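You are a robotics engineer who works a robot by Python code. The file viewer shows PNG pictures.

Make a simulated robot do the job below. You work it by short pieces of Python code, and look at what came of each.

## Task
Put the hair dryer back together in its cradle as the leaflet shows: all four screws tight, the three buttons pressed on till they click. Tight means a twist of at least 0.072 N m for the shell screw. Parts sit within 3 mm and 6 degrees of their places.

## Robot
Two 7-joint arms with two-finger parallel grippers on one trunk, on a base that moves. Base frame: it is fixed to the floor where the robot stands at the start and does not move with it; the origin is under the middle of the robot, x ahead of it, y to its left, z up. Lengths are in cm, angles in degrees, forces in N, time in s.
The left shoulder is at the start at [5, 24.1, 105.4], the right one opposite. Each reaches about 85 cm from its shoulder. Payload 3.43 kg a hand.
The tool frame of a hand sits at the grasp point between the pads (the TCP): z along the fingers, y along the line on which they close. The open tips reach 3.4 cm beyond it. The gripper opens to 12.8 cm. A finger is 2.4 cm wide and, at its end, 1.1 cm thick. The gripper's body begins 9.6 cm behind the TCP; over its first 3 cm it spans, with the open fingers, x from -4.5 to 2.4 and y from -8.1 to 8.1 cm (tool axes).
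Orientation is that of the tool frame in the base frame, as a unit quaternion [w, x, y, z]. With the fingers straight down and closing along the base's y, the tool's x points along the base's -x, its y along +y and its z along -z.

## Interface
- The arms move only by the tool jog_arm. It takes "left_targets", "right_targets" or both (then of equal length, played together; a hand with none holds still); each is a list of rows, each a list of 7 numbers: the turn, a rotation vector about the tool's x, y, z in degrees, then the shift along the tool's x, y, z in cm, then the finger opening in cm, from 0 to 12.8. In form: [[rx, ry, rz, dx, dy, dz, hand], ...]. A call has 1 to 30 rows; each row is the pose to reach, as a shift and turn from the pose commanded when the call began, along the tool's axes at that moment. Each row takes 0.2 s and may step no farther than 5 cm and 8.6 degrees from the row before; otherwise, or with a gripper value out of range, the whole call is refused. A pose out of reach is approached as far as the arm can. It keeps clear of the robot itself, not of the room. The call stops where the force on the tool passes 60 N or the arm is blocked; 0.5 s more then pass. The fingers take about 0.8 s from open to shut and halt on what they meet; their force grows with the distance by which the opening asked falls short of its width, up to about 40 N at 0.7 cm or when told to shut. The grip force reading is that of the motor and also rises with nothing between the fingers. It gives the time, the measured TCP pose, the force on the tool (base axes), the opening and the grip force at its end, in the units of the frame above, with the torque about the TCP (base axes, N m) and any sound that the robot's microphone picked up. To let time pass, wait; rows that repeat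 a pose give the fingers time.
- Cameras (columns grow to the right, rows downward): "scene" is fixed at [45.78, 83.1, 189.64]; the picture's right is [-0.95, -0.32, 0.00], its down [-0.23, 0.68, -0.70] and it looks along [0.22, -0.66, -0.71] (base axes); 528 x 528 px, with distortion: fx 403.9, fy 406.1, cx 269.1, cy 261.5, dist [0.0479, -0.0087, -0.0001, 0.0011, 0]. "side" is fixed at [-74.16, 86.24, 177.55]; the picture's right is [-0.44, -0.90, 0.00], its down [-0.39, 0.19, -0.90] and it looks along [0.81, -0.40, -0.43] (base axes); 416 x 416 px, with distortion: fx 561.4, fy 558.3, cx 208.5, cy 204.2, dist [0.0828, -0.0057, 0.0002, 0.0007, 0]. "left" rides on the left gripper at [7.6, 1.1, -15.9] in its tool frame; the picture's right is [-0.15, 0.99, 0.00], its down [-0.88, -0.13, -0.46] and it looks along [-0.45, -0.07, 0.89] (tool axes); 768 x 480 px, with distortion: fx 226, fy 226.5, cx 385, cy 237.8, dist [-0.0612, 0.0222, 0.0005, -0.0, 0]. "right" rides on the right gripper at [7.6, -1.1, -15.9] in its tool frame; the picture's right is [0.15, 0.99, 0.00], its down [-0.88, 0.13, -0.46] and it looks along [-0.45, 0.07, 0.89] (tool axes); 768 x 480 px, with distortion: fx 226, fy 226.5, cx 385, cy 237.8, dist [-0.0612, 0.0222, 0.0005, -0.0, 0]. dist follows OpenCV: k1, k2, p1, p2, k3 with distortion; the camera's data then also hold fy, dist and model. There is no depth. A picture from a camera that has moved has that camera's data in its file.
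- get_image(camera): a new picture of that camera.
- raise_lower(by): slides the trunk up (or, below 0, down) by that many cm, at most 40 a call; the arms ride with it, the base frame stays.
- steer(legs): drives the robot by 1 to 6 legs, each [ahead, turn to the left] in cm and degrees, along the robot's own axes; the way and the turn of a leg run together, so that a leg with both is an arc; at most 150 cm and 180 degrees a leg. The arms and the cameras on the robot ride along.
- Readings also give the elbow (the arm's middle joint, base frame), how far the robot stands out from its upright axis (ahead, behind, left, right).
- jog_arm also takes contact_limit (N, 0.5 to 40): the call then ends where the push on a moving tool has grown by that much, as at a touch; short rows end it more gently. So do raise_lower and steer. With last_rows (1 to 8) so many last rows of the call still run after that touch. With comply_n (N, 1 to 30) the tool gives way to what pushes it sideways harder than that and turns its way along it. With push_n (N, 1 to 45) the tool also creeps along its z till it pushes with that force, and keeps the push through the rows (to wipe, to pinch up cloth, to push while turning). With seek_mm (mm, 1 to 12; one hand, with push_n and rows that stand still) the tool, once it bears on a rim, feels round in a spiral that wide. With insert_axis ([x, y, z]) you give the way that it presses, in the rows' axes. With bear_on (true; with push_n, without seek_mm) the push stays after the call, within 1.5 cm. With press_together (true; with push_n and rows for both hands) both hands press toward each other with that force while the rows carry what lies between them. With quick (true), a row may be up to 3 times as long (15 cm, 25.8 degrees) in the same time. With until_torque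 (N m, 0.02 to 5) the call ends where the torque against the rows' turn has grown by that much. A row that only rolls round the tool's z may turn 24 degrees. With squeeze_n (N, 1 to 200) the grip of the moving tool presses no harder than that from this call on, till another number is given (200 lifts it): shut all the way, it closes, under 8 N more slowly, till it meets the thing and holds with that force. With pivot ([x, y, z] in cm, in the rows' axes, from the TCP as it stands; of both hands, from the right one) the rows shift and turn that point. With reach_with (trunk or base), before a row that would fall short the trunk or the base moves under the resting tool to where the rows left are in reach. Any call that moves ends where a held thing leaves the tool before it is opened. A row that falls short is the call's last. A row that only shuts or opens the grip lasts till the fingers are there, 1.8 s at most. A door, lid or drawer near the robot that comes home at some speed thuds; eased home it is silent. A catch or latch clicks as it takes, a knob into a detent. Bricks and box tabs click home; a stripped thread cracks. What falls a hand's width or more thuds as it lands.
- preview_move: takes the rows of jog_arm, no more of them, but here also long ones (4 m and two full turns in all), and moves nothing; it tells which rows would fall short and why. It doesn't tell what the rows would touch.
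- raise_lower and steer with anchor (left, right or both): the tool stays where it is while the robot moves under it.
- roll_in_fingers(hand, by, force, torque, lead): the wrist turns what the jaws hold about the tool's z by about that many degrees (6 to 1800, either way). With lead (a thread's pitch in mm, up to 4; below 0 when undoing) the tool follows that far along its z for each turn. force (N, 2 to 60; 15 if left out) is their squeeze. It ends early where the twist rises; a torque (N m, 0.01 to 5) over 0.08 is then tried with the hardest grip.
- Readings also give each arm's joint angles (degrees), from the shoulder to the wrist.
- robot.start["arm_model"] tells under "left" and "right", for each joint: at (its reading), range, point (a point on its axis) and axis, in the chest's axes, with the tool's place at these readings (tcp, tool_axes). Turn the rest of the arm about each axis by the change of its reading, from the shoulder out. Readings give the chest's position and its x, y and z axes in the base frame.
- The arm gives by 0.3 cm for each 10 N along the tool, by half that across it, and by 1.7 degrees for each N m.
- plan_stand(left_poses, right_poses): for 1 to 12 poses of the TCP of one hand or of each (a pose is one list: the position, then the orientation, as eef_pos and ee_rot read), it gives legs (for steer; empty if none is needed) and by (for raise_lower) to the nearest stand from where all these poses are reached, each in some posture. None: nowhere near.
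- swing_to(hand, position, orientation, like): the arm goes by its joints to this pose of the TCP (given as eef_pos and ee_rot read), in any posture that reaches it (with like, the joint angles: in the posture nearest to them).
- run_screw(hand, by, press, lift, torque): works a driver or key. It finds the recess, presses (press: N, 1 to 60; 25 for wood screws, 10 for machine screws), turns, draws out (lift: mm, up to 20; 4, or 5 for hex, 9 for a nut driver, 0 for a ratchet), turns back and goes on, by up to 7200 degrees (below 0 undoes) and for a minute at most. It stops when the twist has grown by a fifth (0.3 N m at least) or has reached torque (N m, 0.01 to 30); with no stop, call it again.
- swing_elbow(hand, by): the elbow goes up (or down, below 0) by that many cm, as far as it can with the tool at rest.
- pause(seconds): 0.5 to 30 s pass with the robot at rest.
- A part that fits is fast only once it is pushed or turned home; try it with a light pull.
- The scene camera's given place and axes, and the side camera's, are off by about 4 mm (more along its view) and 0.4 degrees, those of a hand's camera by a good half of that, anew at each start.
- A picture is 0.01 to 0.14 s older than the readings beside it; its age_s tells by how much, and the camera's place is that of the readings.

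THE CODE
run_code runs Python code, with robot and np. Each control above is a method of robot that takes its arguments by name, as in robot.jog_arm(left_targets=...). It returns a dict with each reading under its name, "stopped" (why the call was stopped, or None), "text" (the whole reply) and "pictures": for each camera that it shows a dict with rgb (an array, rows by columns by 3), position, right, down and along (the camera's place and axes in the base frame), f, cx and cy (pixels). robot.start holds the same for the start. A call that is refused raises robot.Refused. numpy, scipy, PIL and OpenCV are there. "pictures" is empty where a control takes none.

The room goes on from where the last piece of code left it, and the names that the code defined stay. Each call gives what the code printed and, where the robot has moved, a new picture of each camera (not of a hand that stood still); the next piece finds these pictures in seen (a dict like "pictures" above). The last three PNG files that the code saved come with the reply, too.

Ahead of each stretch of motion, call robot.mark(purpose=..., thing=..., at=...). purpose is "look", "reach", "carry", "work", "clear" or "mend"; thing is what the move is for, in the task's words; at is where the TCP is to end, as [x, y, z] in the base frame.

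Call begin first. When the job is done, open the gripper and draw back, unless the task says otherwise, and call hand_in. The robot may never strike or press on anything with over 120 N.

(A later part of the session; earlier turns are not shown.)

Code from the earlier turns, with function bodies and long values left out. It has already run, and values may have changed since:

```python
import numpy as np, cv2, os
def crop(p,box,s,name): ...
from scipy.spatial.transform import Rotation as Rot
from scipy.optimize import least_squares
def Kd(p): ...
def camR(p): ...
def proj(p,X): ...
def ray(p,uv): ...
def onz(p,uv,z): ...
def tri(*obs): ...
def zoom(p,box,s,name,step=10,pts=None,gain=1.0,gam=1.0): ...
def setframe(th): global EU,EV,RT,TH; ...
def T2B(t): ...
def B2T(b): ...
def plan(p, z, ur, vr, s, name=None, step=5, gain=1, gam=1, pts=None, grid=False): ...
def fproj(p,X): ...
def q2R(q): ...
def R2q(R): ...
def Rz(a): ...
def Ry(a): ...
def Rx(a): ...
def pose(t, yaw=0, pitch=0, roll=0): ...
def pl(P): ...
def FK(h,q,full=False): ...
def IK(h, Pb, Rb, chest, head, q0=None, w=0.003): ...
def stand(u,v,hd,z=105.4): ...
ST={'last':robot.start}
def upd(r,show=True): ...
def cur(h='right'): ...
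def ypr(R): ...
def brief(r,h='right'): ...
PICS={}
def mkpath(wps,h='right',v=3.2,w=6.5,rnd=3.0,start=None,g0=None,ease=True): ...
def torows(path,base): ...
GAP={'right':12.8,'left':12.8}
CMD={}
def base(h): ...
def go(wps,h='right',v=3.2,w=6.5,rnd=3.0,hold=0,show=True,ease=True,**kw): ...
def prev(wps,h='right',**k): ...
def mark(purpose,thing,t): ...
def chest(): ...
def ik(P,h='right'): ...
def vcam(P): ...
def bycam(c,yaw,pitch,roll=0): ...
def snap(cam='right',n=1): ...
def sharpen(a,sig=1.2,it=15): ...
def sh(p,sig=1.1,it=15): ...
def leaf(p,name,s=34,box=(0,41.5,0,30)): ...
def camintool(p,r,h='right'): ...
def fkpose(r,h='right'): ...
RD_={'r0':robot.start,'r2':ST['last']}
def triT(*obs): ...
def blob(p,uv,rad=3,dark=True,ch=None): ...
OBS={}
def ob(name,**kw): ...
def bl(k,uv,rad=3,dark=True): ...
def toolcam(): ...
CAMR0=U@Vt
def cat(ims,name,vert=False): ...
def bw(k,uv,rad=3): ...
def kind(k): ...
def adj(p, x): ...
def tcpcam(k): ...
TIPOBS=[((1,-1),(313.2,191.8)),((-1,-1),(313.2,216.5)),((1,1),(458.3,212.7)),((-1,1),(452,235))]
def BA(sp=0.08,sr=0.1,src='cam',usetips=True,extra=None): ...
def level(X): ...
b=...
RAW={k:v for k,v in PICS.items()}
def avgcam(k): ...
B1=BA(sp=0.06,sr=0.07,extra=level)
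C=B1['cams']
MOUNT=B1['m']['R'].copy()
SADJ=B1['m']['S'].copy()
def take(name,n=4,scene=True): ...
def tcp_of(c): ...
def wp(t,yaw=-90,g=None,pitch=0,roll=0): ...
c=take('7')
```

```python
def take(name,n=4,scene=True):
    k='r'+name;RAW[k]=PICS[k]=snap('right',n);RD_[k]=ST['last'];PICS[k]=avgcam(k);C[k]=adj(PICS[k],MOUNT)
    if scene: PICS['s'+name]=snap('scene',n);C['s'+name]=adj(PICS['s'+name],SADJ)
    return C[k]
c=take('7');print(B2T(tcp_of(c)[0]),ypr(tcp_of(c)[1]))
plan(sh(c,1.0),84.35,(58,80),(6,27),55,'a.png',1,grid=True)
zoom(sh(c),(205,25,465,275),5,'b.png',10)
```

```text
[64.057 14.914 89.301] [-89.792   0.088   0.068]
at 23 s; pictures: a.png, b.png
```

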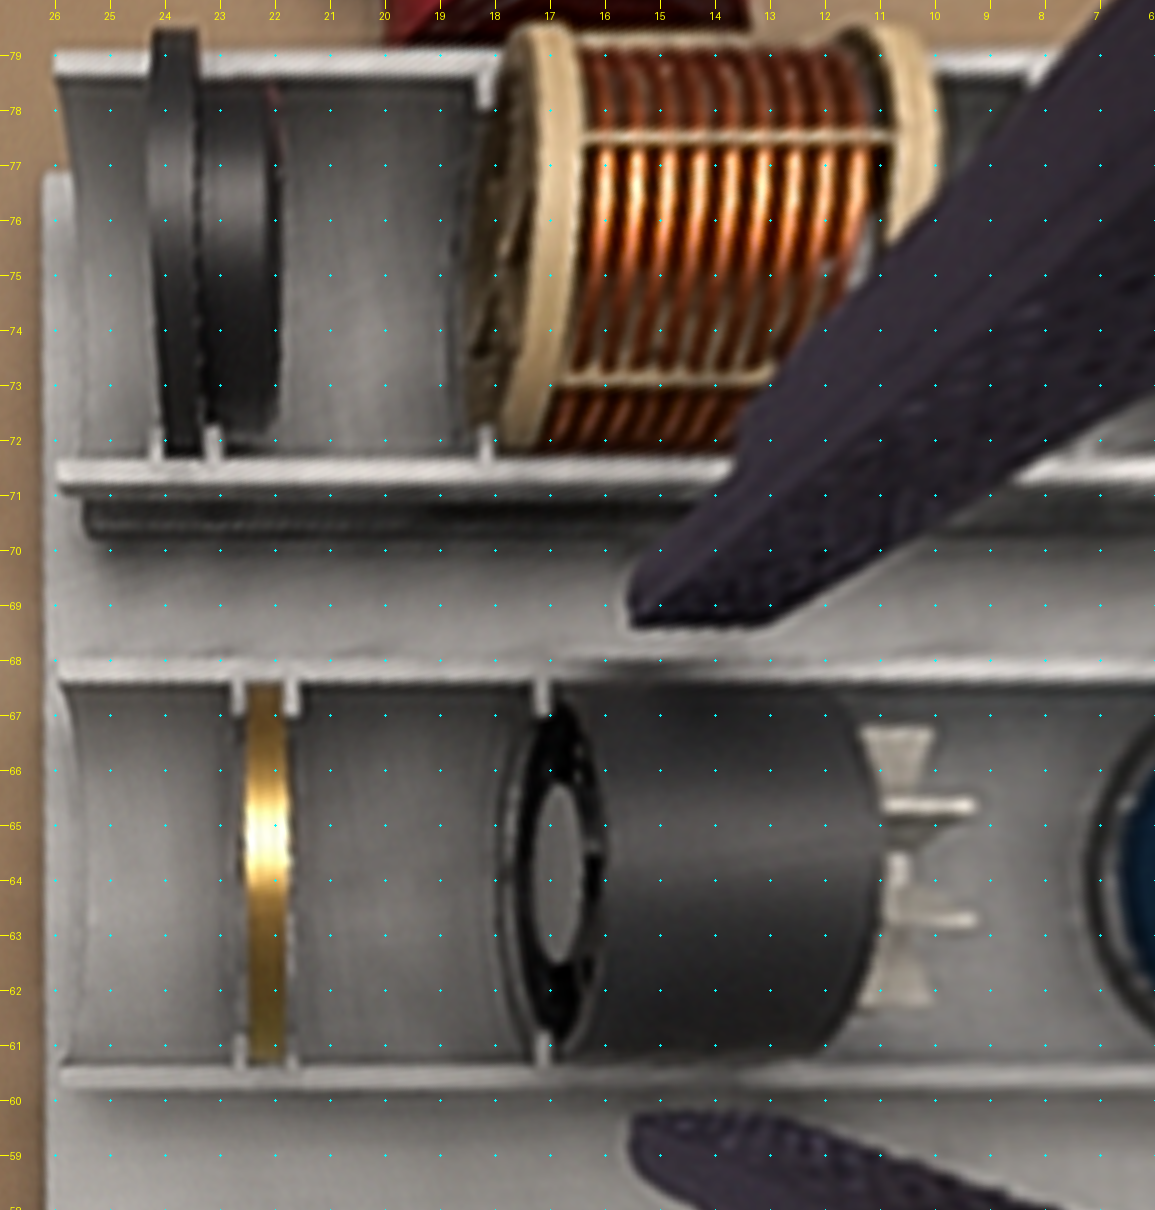

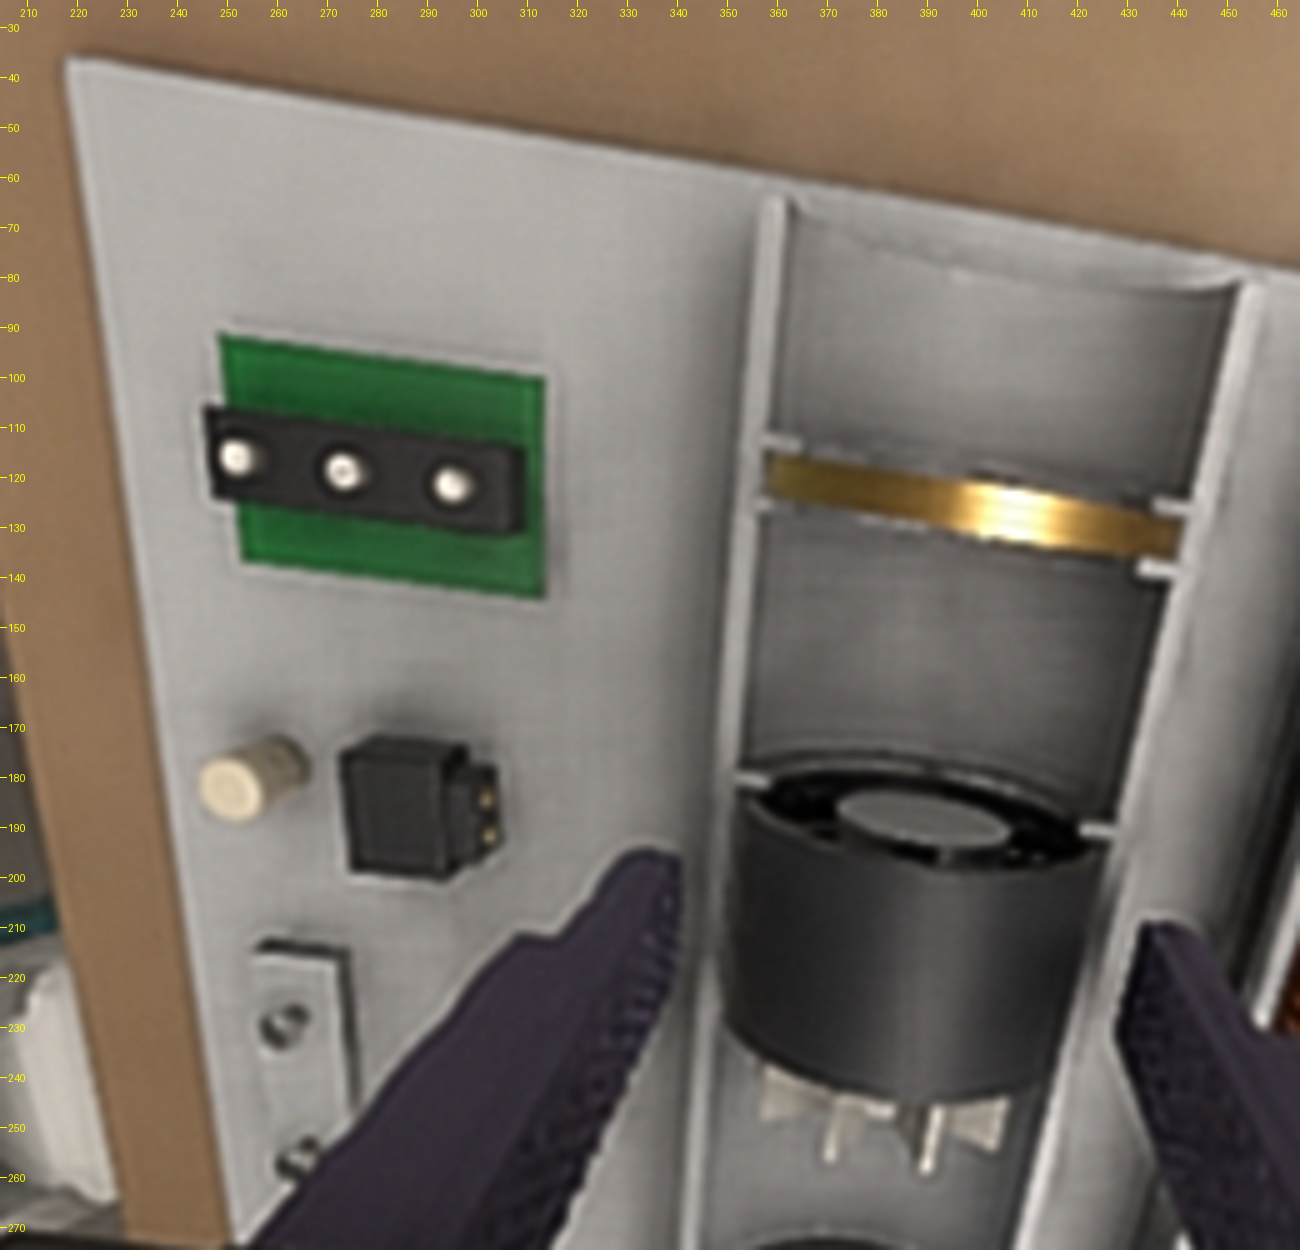

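```python
ob('pin1',r7=bw('r7',(251.7,115.7),4.5));ob('pin3',r7=bw('r7',(294.7,121.3),4.5));ob('btnA',r7=(250.5,182.3))
ob('trNL',r7=(217.3,36));ob('bd1',r7=(248,90.7));ob('bd2',r7=(313.5,100));ob('bd3',r7=(313.7,144.3));ob('bd4',r7=(252.5,136.7))
ob('t1L',r7=(359.3,64));ob('t2L',r7=(455,81))
print(CMD['right'][0]@RT)
r=go([wp([64.02,14.72,88.4],-90,7.3),wp([64.02,14.72,87.2],-90,7.3)],v=0.25,rnd=0,ease=False,contact_limit=3)
c=take('8',scene=False);print(B2T(tcp_of(c)[0]),ypr(tcp_of(c)[1]),B2T(fkpose(r)[0]))
plan(sh(c,1.0),84.35,(58,72),(6,26),70,'a.png',1,grid=True)
```

```text
[64.05 14.8  89.3 ]
t 25.0 T [63.92 14.84 87.92] ypr [-89.8   0.1   0.3] F [-2.3 -1.2  0.6] M [ 0.03 -0.09 -0.03] gap 7.34 grip 2.0 q [88.2, 3.7, -95.5, 93.2, -92.5, 84.6, 2.7] | stopped: stopped in row 9 (right hand): the force on the tool changed by as much as was asked; the commanded pose now lies on the row's line, as far along as the tool got | right joints allow a turn about the tool's z of: [170.0, -170.0] / stopped in row 9 (right hand): the force on the tool changed by as much as was asked; the commanded pose now lies on the row's line, as far along as the tool got
[63.851 14.894 87.943] [-89.839   0.074   0.32 ] [63.876 14.769 87.876]
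at 25 s; pictures: scene, right, side, a.png
```

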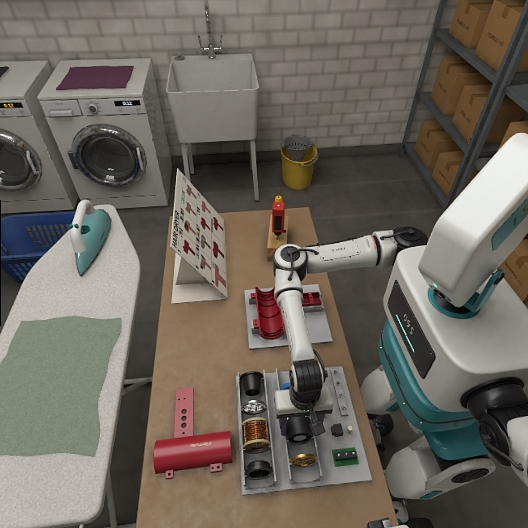

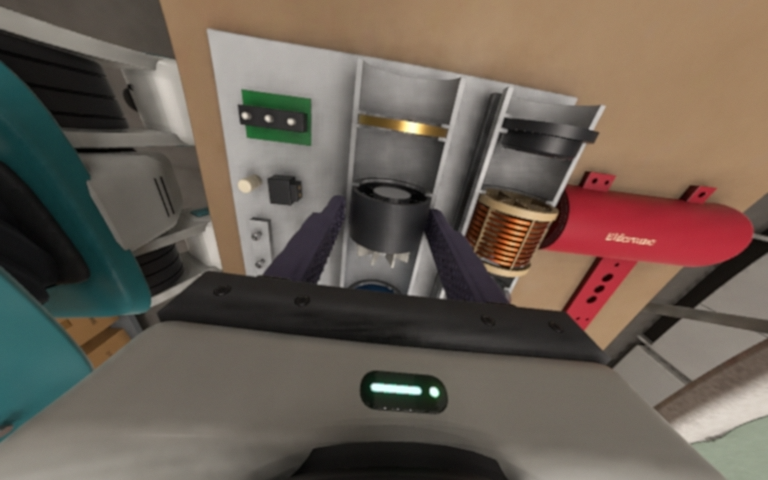

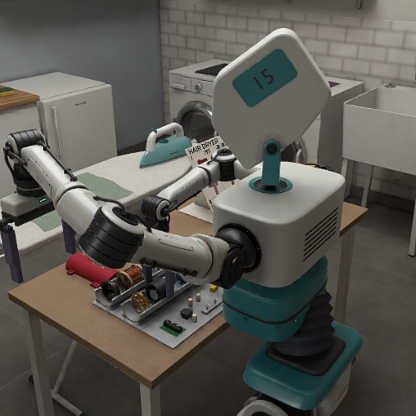

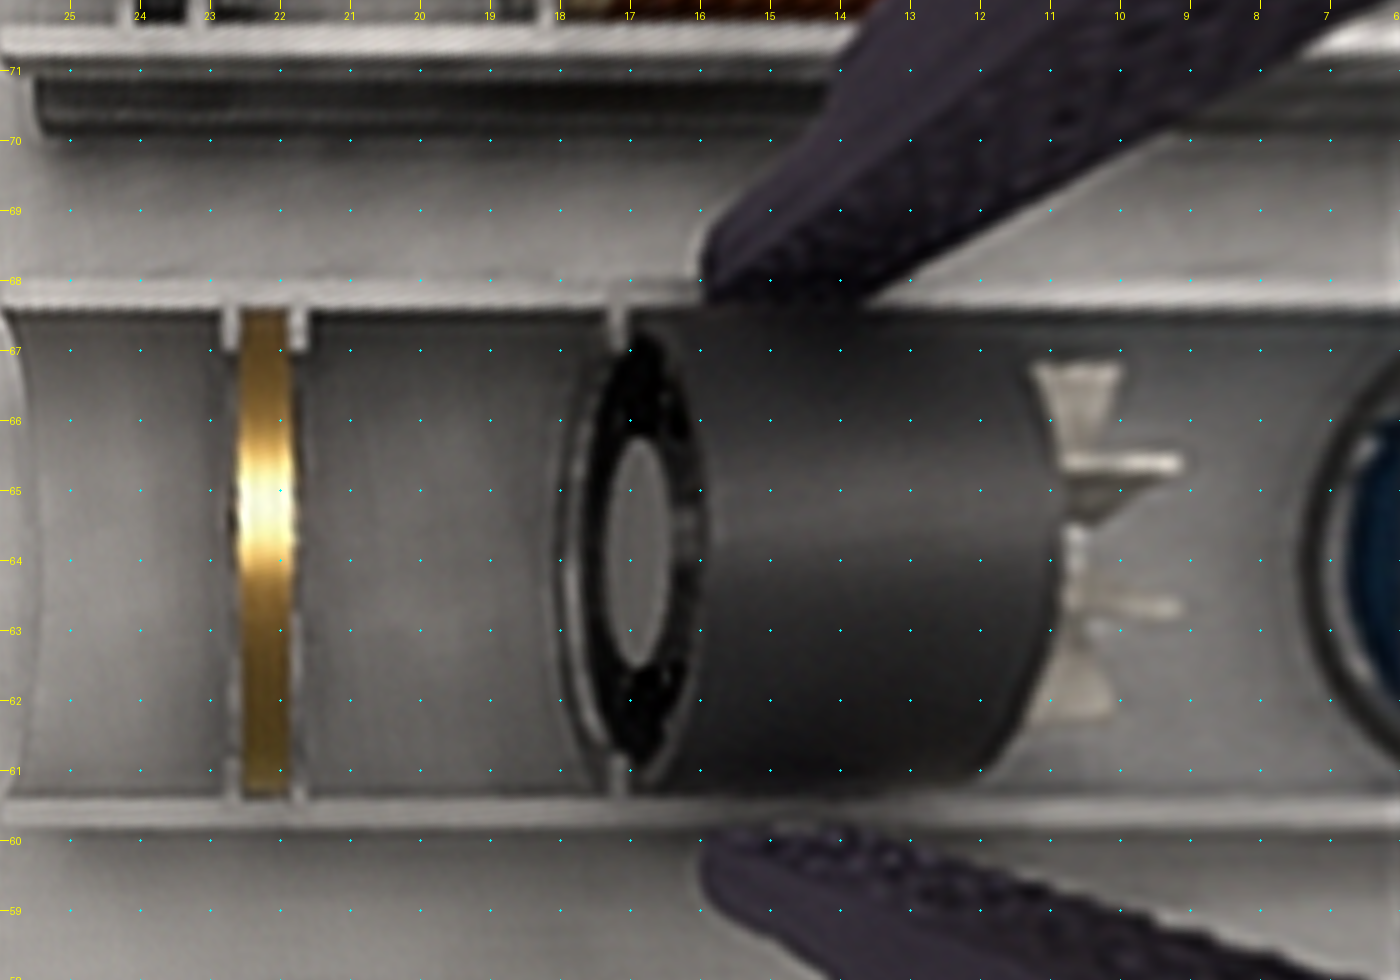

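```python
r=upd(robot.pause(seconds=0.5));print(r['text'])
ob('pin1',r8=bw('r8',(245,116),4.5));ob('pin3',r8=bw('r8',(290.5,121.3),4.5))
zoom(sh(C['r8']),(195,20,485,255),5,'a.png',10,gam=.7)
```

```text
t 25.5 T [63.92 14.84 87.92] ypr [-89.8  -0.1   0.4] F [-1.3  1.2  0.1] M [ 0.07 -0.12 -0.02] gap 7.34 grip 1.7 q [88.1, 3.9, -95.5, 93.4, -92.5, 84.5, 2.8] | stopped: None | 
time: 25.5
left_eef_pos: [32.79, 72.43, 116.66]
left_ee_rot: [0.0, -0.239, 0.971, 0.0]
left_wrist_force: [0.4, 0.2, -0.6]
left_mean force: [0.46, -0.04, -0.1]
left_torque: [0.01, 0.0, 0.0]
left_finger_gap: 12.81
left_grip_force: 0.0
left_joint angles: [-4.1, 122.0, 23.1, 94.9, 124.3, -102.6, 16.7]
left_elbow: [4.67, 65.34, 132.71]
right_eef_pos: [52.01, 40.01, 87.92]
right_ee_rot: [0.001, 0.54, 0.842, 0.003]
right_wrist_force: [-1.7, 0.5, 0.1]
right_mean force: [-2.17, -0.45, 0.1]
right_torque: [0.11, -0.08, -0.02]
right_finger_gap: 7.34
right_grip_force: 1.7
right_joint angles: [88.1, 3.9, -95.5, 93.4, -92.5, 84.5, 2.8]
right_elbow: [63.85, 12.6, 114.36]
trunk travel left (down, up): [-32.8, 7.4]
robot x, y, heading: [20.44, 17.14, 27.5]
stands out: [44.9, 28.0, 56.9, 30.0]
chest position: [20.67, 17.1, 115.58]
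chest axes: [[0.8852, 0.4652, 0.0002], [-0.4652, 0.8852, -0.0002], [-0.0003, 0.0, 1.0]]
at 26 s; pictures: scene, side, a.png
```

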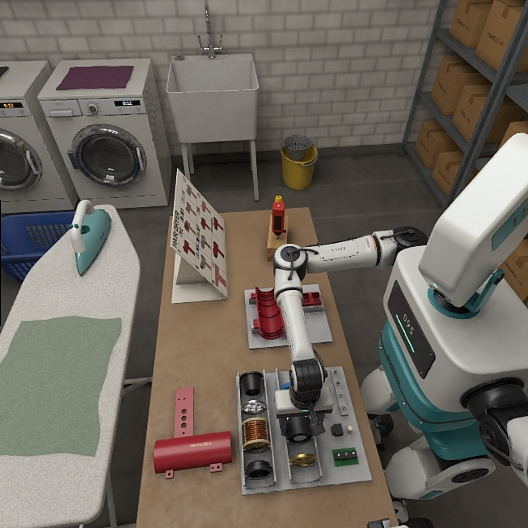

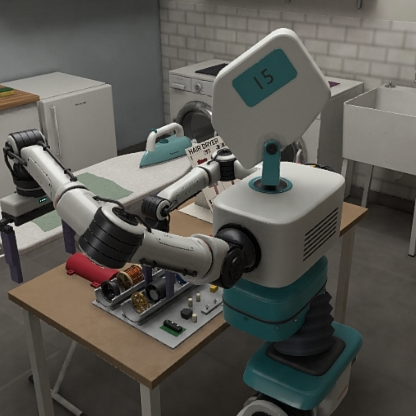

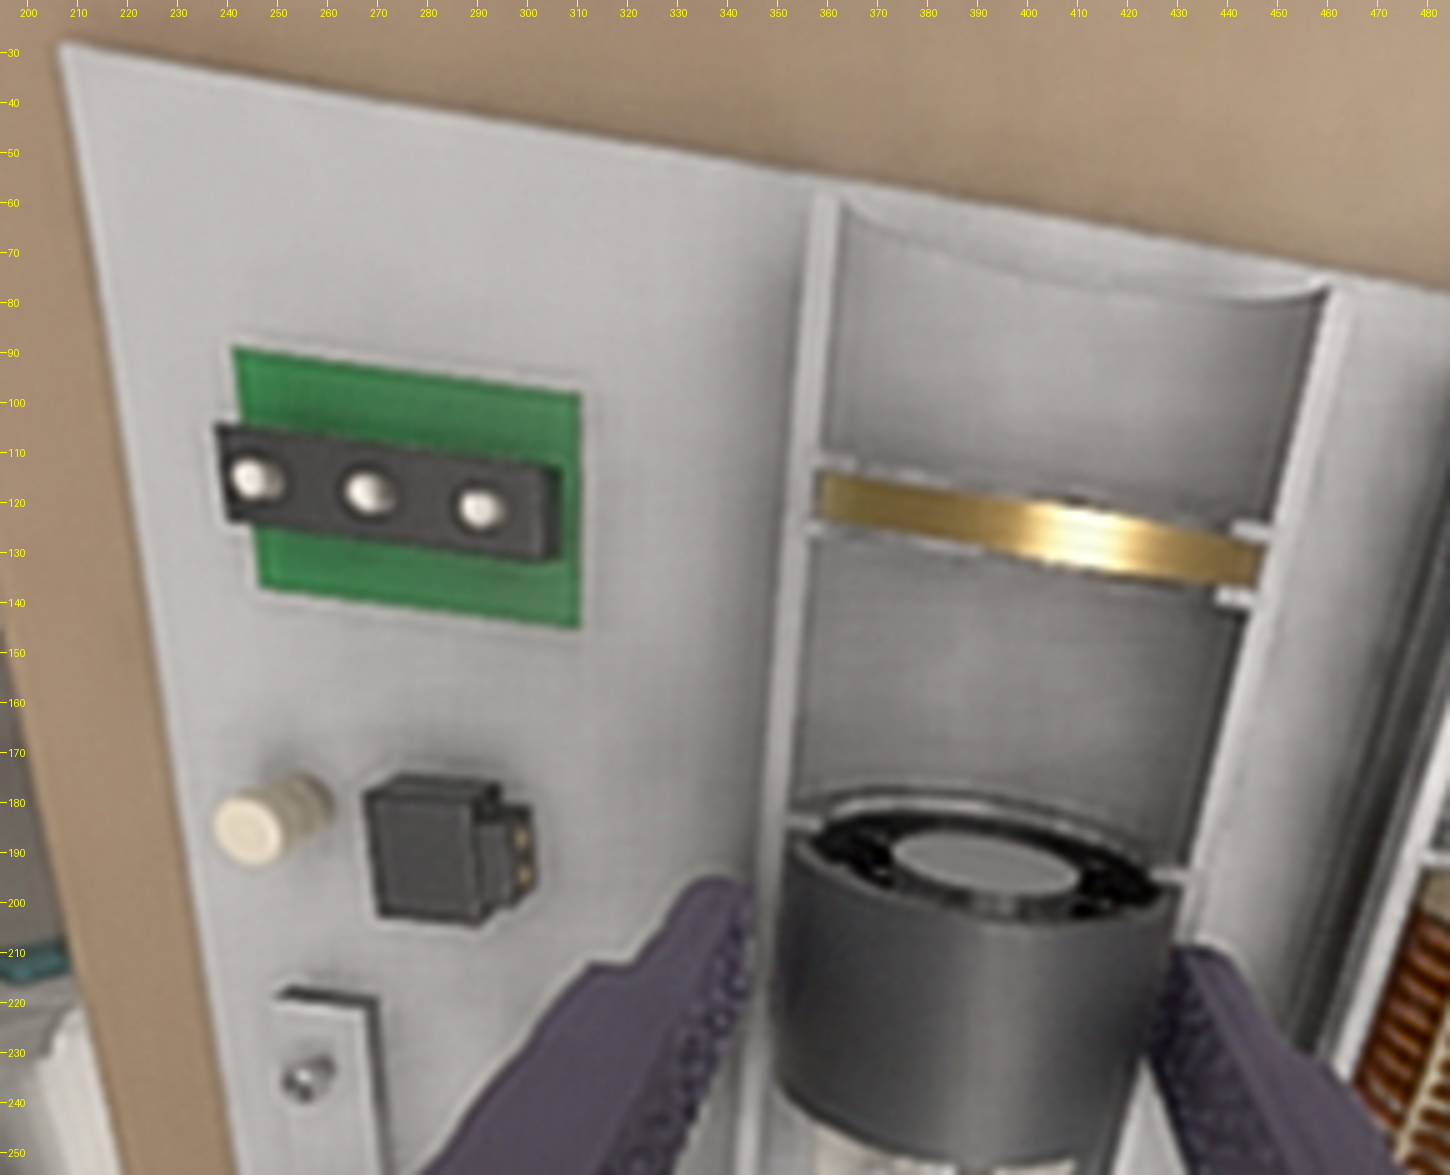

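```python
ob('btnA',r8=(244,185.3));ob('trNL',r8=(206.3,28));ob('bd1',r8=(240.7,88.5));ob('bd2',r8=(310.7,98));ob('bd3',r8=(310.7,145.3));ob('bd4',r8=(246,137));ob('t1L',r8=(360,58.5))
def rel(d,g=None,dyaw=0,h='right'):
    b=base(h);return (b[0]+T2B(d),Rz(dyaw)@b[1],g)
def grip(g=0,n=3,h='right',**kw):
    r=robot.jog_arm(**{h+'_targets':[[0,0,0,0,0,0,g]]*n},**kw);GAP[h]=g;upd(r,False);brief(r,h);return r
GAP['right']=7.3
r=go([rel([0.1,-0.03,0.22],7.3)],v=0.3)
r=grip(0,2,squeeze_n=15)
c=take('9',scene=False);print(B2T(tcp_of(c)[0]),ypr(tcp_of(c)[1]),B2T(fkpose(r)[0]))
plan(sh(c,1.0),84.45,(58,72),(6,26),70,'a.png',1,grid=True)
```

```text
t 26.1 T [64.18 14.72 88.07] ypr [-90.    0.1   0.2] F [-0.2 -0.   0.1] M [-0.06 -0.02 -0.01] gap 7.3 grip 0.2 q [88.3, 3.9, -95.3, 93.0, -92.2, 84.8, 2.4] | stopped: None | right joints allow a turn about the tool's z of: [170.0, -170.0]
t 27.6 T [64.19 14.73 88.09] ypr [-90.    0.1   0.1] F [ 1.9 -0.5 -0.4] M [ 0.02 -0.08  0.02] gap 6.71 grip 12.1 q [88.3, 3.9, -95.2, 92.9, -92.1, 84.9, 2.3] | stopped: None | right joints allow a turn about the tool's z of: [170.0, -170.0]
[64.153 14.751 88.134] [-89.929   0.107   0.084] [64.097 14.662 88.074]
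at 28 s; pictures: scene, right, side, a.png
```

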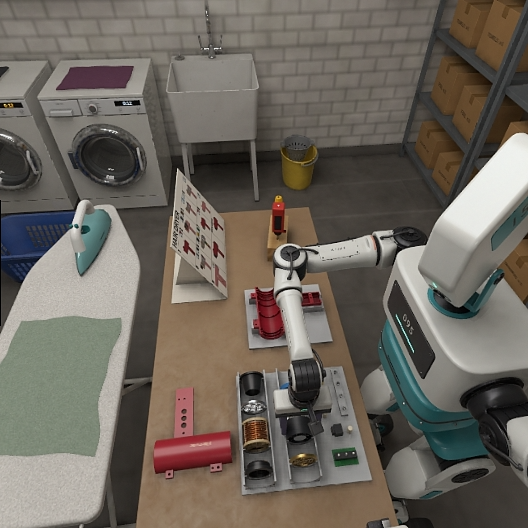

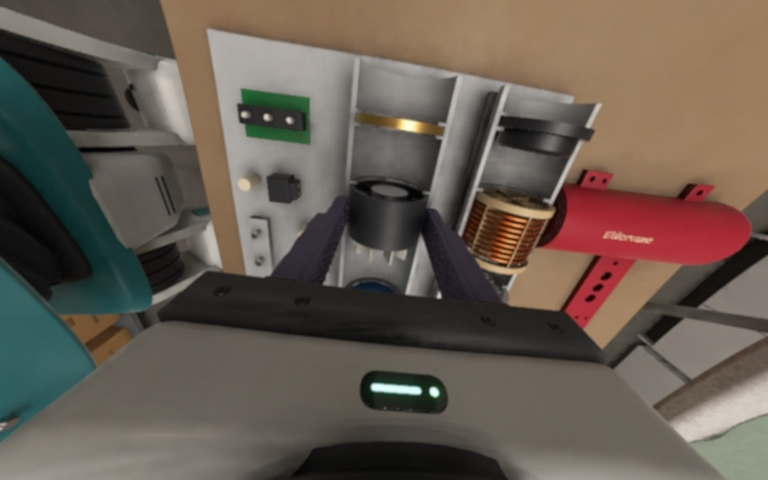

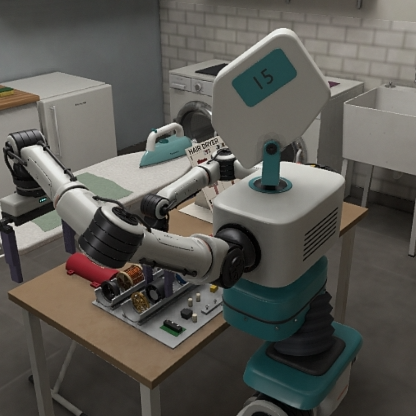

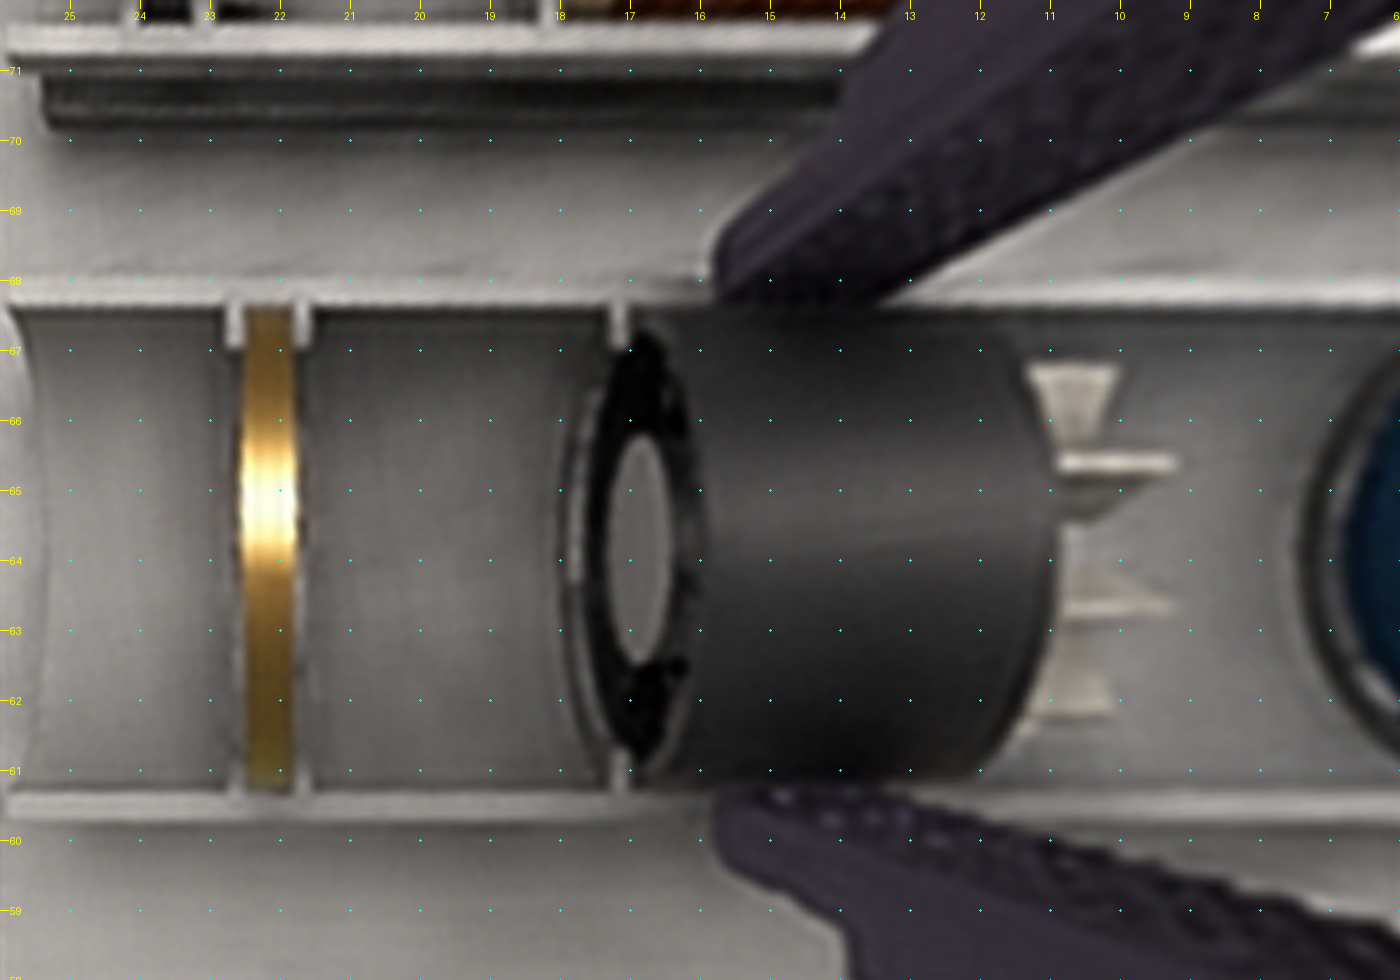

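```python
def level2(X): return level(X)+[(X['t1R'][2]-84.52)/0.06]
B1=BA(sp=0.06,sr=0.07,extra=level2);print(B1['cost'],B1['m']['R'],B1['m']['S'],B1['tp'],B1['sd'][:6]);print(B1['n'])
for n in['hmid','hrear','hfront','hend','ribN3','ribF3','ribN1','ribF1','t1R','t2R','t1L','t2L','t3L','t4L','trNL']:print(n,B1['X'][n].round(2))
MOUNT=B1['m']['R'].copy();SADJ=B1['m']['S'].copy()
for k in list(C):
    if k[0]=='r':C[k]=adj(PICS[k],MOUNT)
C.update(B1['cams'])
def samp(c,U,V,z,ch=None):
    X=T2B(np.stack(np.broadcast_arrays(U,V,z),-1).reshape(-1,3));uv=fproj(c,X).astype(np.float32)
    a=c['rgb'].astype(np.float32);a=a.mean(2) if ch is None else a[...,ch]
    from scipy.ndimage import map_coordinates
    return map_coordinates(a,[uv[:,1],uv[:,0]],order=3,mode='nearest').reshape(np.broadcast(U,V).shape)
def peak(c,axis,u,v,z,half=0.35,wid=0.1,sign=1,ch=None):
    s=np.linspace(-half,half,71);w=np.linspace(-wid,wid,5)
    pr=(samp(c,u+s[:,None],v+w[None],z,ch) if axis=='u' else samp(c,u+w[None],v+s[:,None],z,ch)).mean(1)*sign
    i=pr.argmax();th=pr[i]-0.45*(pr[i]-max(pr[:i+1].min(),pr[i:].min()));e=np.clip(pr-th,0,None)
    lo=i
    while lo>0 and e[lo-1]>0:lo-=1
    hi=i
    while hi<70 and e[hi+1]>0:hi+=1
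    if e[lo:hi+1].sum()==0: return np.nan
    return round(float((u if axis=='u' else v)+(e[lo:hi+1]*s[lo:hi+1]).sum()/e[lo:hi+1].sum()),3)
ZT=84.5;ZC=84.82
RIB=[-15.2,-16.04,-17.0,-23.39,-27.93,-30.43,-31.98,-32.83,-33.9]
for k in('r4','r5'):
    print(k,[peak(C[k],'v',64.62,v,ZC) for v in RIB],[peak(C[k],'v',70.78,v,ZC) for v in RIB],[peak(C[k],'u',u,v,ZC) for u in(64,71.4) for v in(-19,-22,-31.3)])
for k in('r6','r7','r8','r9'):
    c=C[k];print(k,B2T(tcp_of(c)[0]),[peak(c,'v',u,v,ZT) for u in(61,67.25) for v in(22.65,21.68,17.15)],[peak(c,'u',u,v,ZT) for u in(60.45,67.8) for v in(24.5,19.5)])
```

```text
36.68387431424891 [-0.097  0.071  0.32  -0.312 -0.     0.033] [ 0.141 -0.231  0.315 -0.125  0.12   0.117] [-0.052  0.078 -0.072] [0.04  0.057 0.094 0.105 0.085 0.082]
{'l0': array([ 0.018, -0.008,  0.002, -0.001,  0.004, -0.009]), 'r0': array([-0.026,  0.019, -0.008, -0.026, -0.03 , -0.02 ]), 'r1': array([ 0.054, -0.01 ,  0.021, -0.004,  0.067,  0.052]), 'r4': array([ 0.001,  0.043,  0.04 , -0.025,  0.001, -0.013]), 'r5': array([-0.081, -0.012, -0.062,  0.015, -0.042, -0.003]), 'r6': array([ 0.021, -0.006,  0.021,  0.011, -0.001,  0.003]), 'r7': array([-0.004,  0.012, -0.021, -0.   , -0.016,  0.01 ]), 'r8': array([ 0.002,  0.034,  0.025, -0.028,  0.015, -0.019])}
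hmid [ 62.89 -27.35  84.87]
hrear [ 72.42 -30.54  84.86]
hfront [ 72.41 -18.51  84.87]
hend [ 53.45 -27.31  84.87]
ribN3 [ 64.53 -23.39  84.74]
ribF3 [ 70.91 -23.37  84.74]
ribN1 [ 64.46 -16.02  84.74]
ribF1 [ 70.87 -16.01  84.74]
t1R [60.41 -2.96 84.5 ]
t2R [67.83 -2.99 84.5 ]
t1L [60.41 25.93 84.47]
t2L [67.77 25.96 84.5 ]
t3L [71.48 25.97 84.5 ]
t4L [78.82 26.01 84.5 ]
trNL [47.65 26.87 80.47]
r4 [nan, nan, -16.996, -23.374, -27.94, -30.458, -32.001, -32.863, nan] [nan, -16.05, -17.008, -23.383, -27.92, -30.433, -31.987, -32.831, nan] [63.999, 64.01, 64.032, 71.498, nan, nan]
r5 [nan, -16.041, -17.001, -23.395, -27.985, -30.471, -32.017, -32.949, nan] [nan, -16.029, -16.987, -23.365, -27.935, -30.452, -32.023, -32.869, -33.926] [63.992, 63.985, nan, nan, nan, nan]
r6 [64.581  8.366 94.652] [nan, 21.695, 17.194, nan, 21.713, 17.163] [60.394, 60.395, 67.837, 67.823]
r7 [64.048 14.912 89.325] [22.66, 21.662, 17.161, 22.676, 21.726, 17.173] [60.408, 60.407, 67.831, 67.839]
r8 [63.864 14.846 87.941] [22.663, nan, 17.162, 22.676, 21.728, 17.182] [60.403, 60.4, 67.822, 67.825]
r9 [64.153 14.751 88.134] [22.655, 21.682, 17.161, 22.659, 21.718, 17.164] [60.469, 60.471, 67.873, 67.877]
at 28 s; pictures: none, as the robot has not moved
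```

```python
def sync(c,d=(0,0,0)):
    P,R=tcp_of(c);CMD['right']=(P+T2B(d),R)
sync(C['r9'],(-0.03,0,0))
mark('carry','the motor with its fan',[67.69,-25.79,88.47])
r=go([wp([64.12,14.75,97.5]),wp([66.5,-8,97.5]),wp([67.69,-25.79,95.5]),wp([67.69,-25.79,90.6])],v=2.4,rnd=2.2,hold=1)
c=take('10');print(B2T(tcp_of(c)[0]),ypr(tcp_of(c)[1]),B2T(fkpose(r)[0]))
def ribs(c):
    print('N',[peak(c,'v',64.62,v,ZC,0.45) for v in RIB]);print('F',[peak(c,'v',70.78,v,ZC,0.45) for v in RIB]);print('rim',[peak(c,'u',u,v,ZC,0.5,ch=0) for u in(64,71.4) for v in(-16.5,-18,-22)])
ribs(c)
plan(sh(c,1.0),ZC,(61,74),(-36,-13),65,'a.png',1,grid=True)
```

```text
t 33.4 T [ 67.61 -25.86  90.39] ypr [-90.   -0.3  -0. ] F [-1.4 -0.6 -2.2] M [-0.02 -0.    0.  ] gap 6.71 grip 11.8 q [85.0, 73.3, -87.5, 114.0, -92.0, 88.5, -46.3] | stopped: None | right joints allow a turn about the tool's z of: [210.0, -120.0]
[ 67.631 -25.802  90.419] [-89.906  -0.198  -0.121] [ 67.58  -25.851  90.44 ]
N [-14.846, -15.984, -16.938, -23.291, nan, -30.367, -31.909, -32.745, -34.225]
F [-14.828, -15.972, -16.925, -23.284, nan, -30.378, -31.909, -32.759, -34.251]
rim [63.986, 64.002, 64.0, 71.412, 71.795, 71.755]
at 33 s; pictures: scene, right, side, a.png
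```

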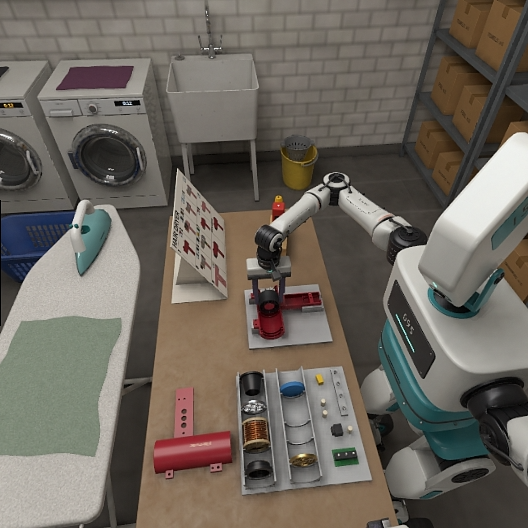

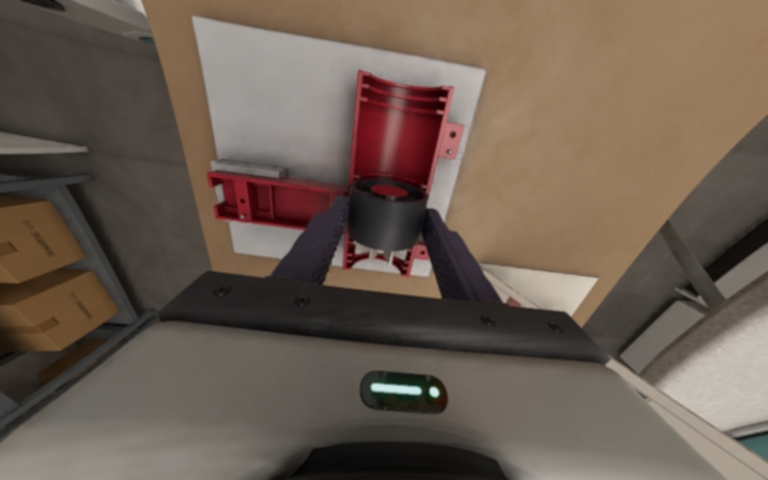

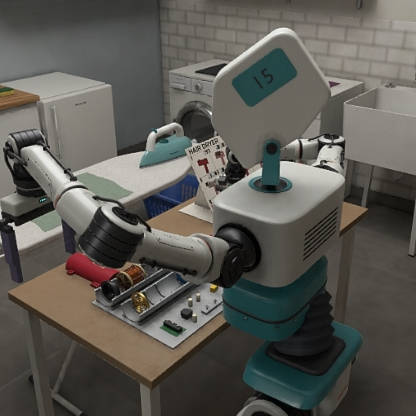

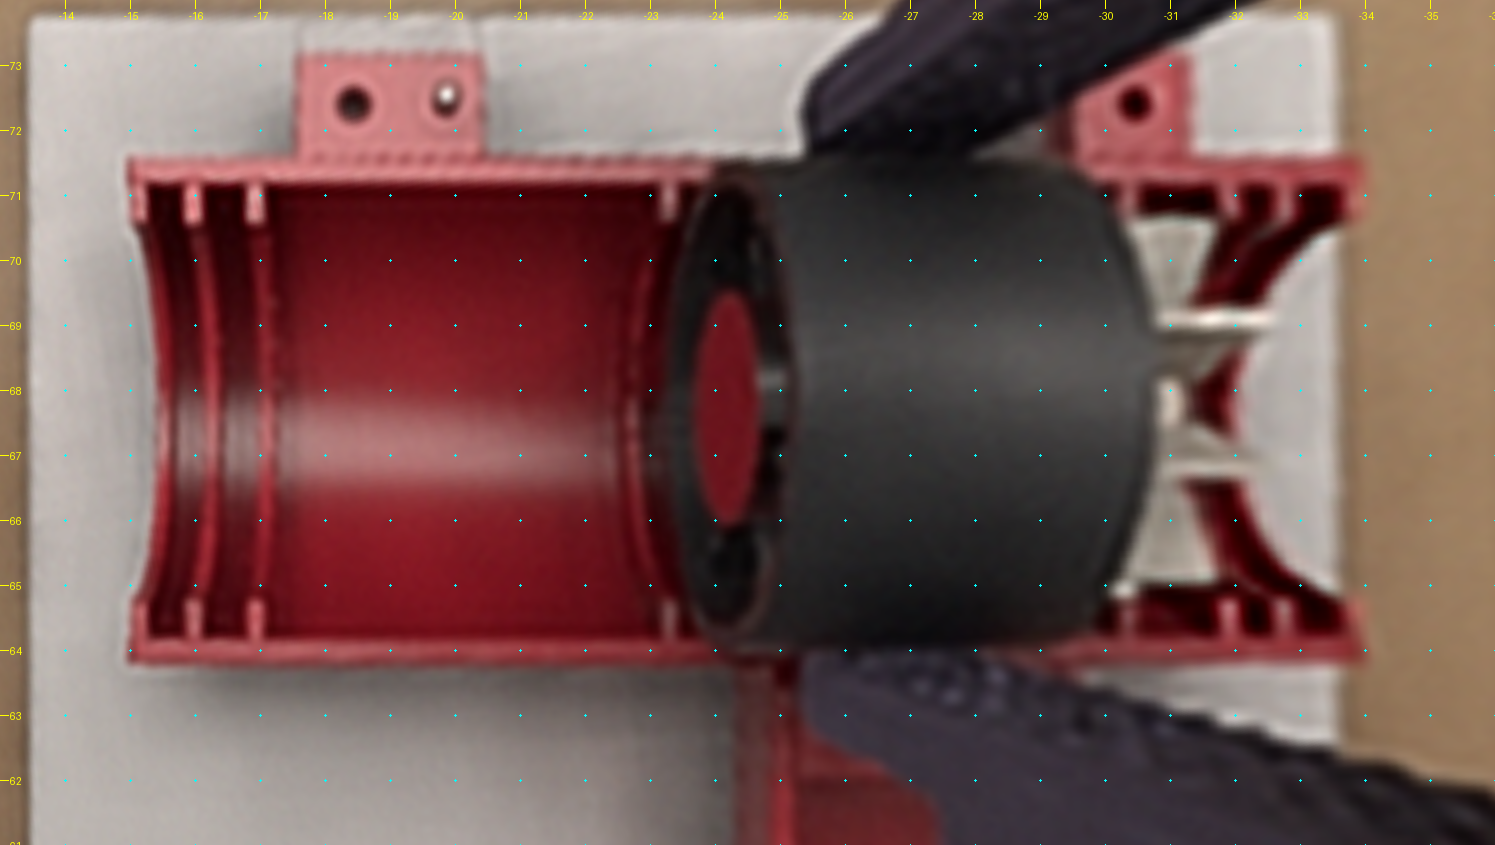

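```python
cat([zoom(sh(C[k]),(335,165,445,275),7,None,10,gam=.7) for k in('r9','r10')],'a.png')
r=go([rel([0.07,0.10,-0.2]),rel([0.07,0.10,-2.1])],v=0.3,rnd=0,ease=False,contact_limit=4)
c=take('11');print(B2T(tcp_of(c)[0]),ypr(tcp_of(c)[1]),B2T(fkpose(r)[0]));ribs(c)
plan(sh(c,1.0),ZC,(61,74),(-36,-13),65,'b.png',1,grid=True)
```

```text
t 35.9 T [ 67.71 -25.65  88.57] ypr [-89.8  -0.2  -0.1] F [ 0.4 -0.3 -0.1] M [-0.    0.01  0.01] gap 6.71 grip 12.3 q [82.7, 72.8, -88.4, 113.7, -94.0, 85.9, -46.0] | stopped: stopped in row 8 (right hand): the force on the tool changed by as much as was asked; the commanded pose now lies on the row's line, as far along as the tool got | right joints allow a turn about the tool's z of: [210.0, -120.0] / stopped in row 8 (right hand): the force on the tool changed by as much as was asked; the commanded pose now lies on the row's line, as far along as the tool got
[ 67.654 -25.674  88.571] [-89.778  -0.162  -0.062] [ 67.653 -25.674  88.55 ]
N [nan, -15.991, -16.95, -23.317, nan, -30.412, -31.964, -32.834, -34.311]
F [nan, -15.94, -16.896, -23.273, nan, -30.36, -31.931, -32.786, nan]
rim [63.888, 63.901, 63.928, 71.317, 71.764, 71.33]
at 36 s; pictures: scene, right, side, a.png, b.png
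```

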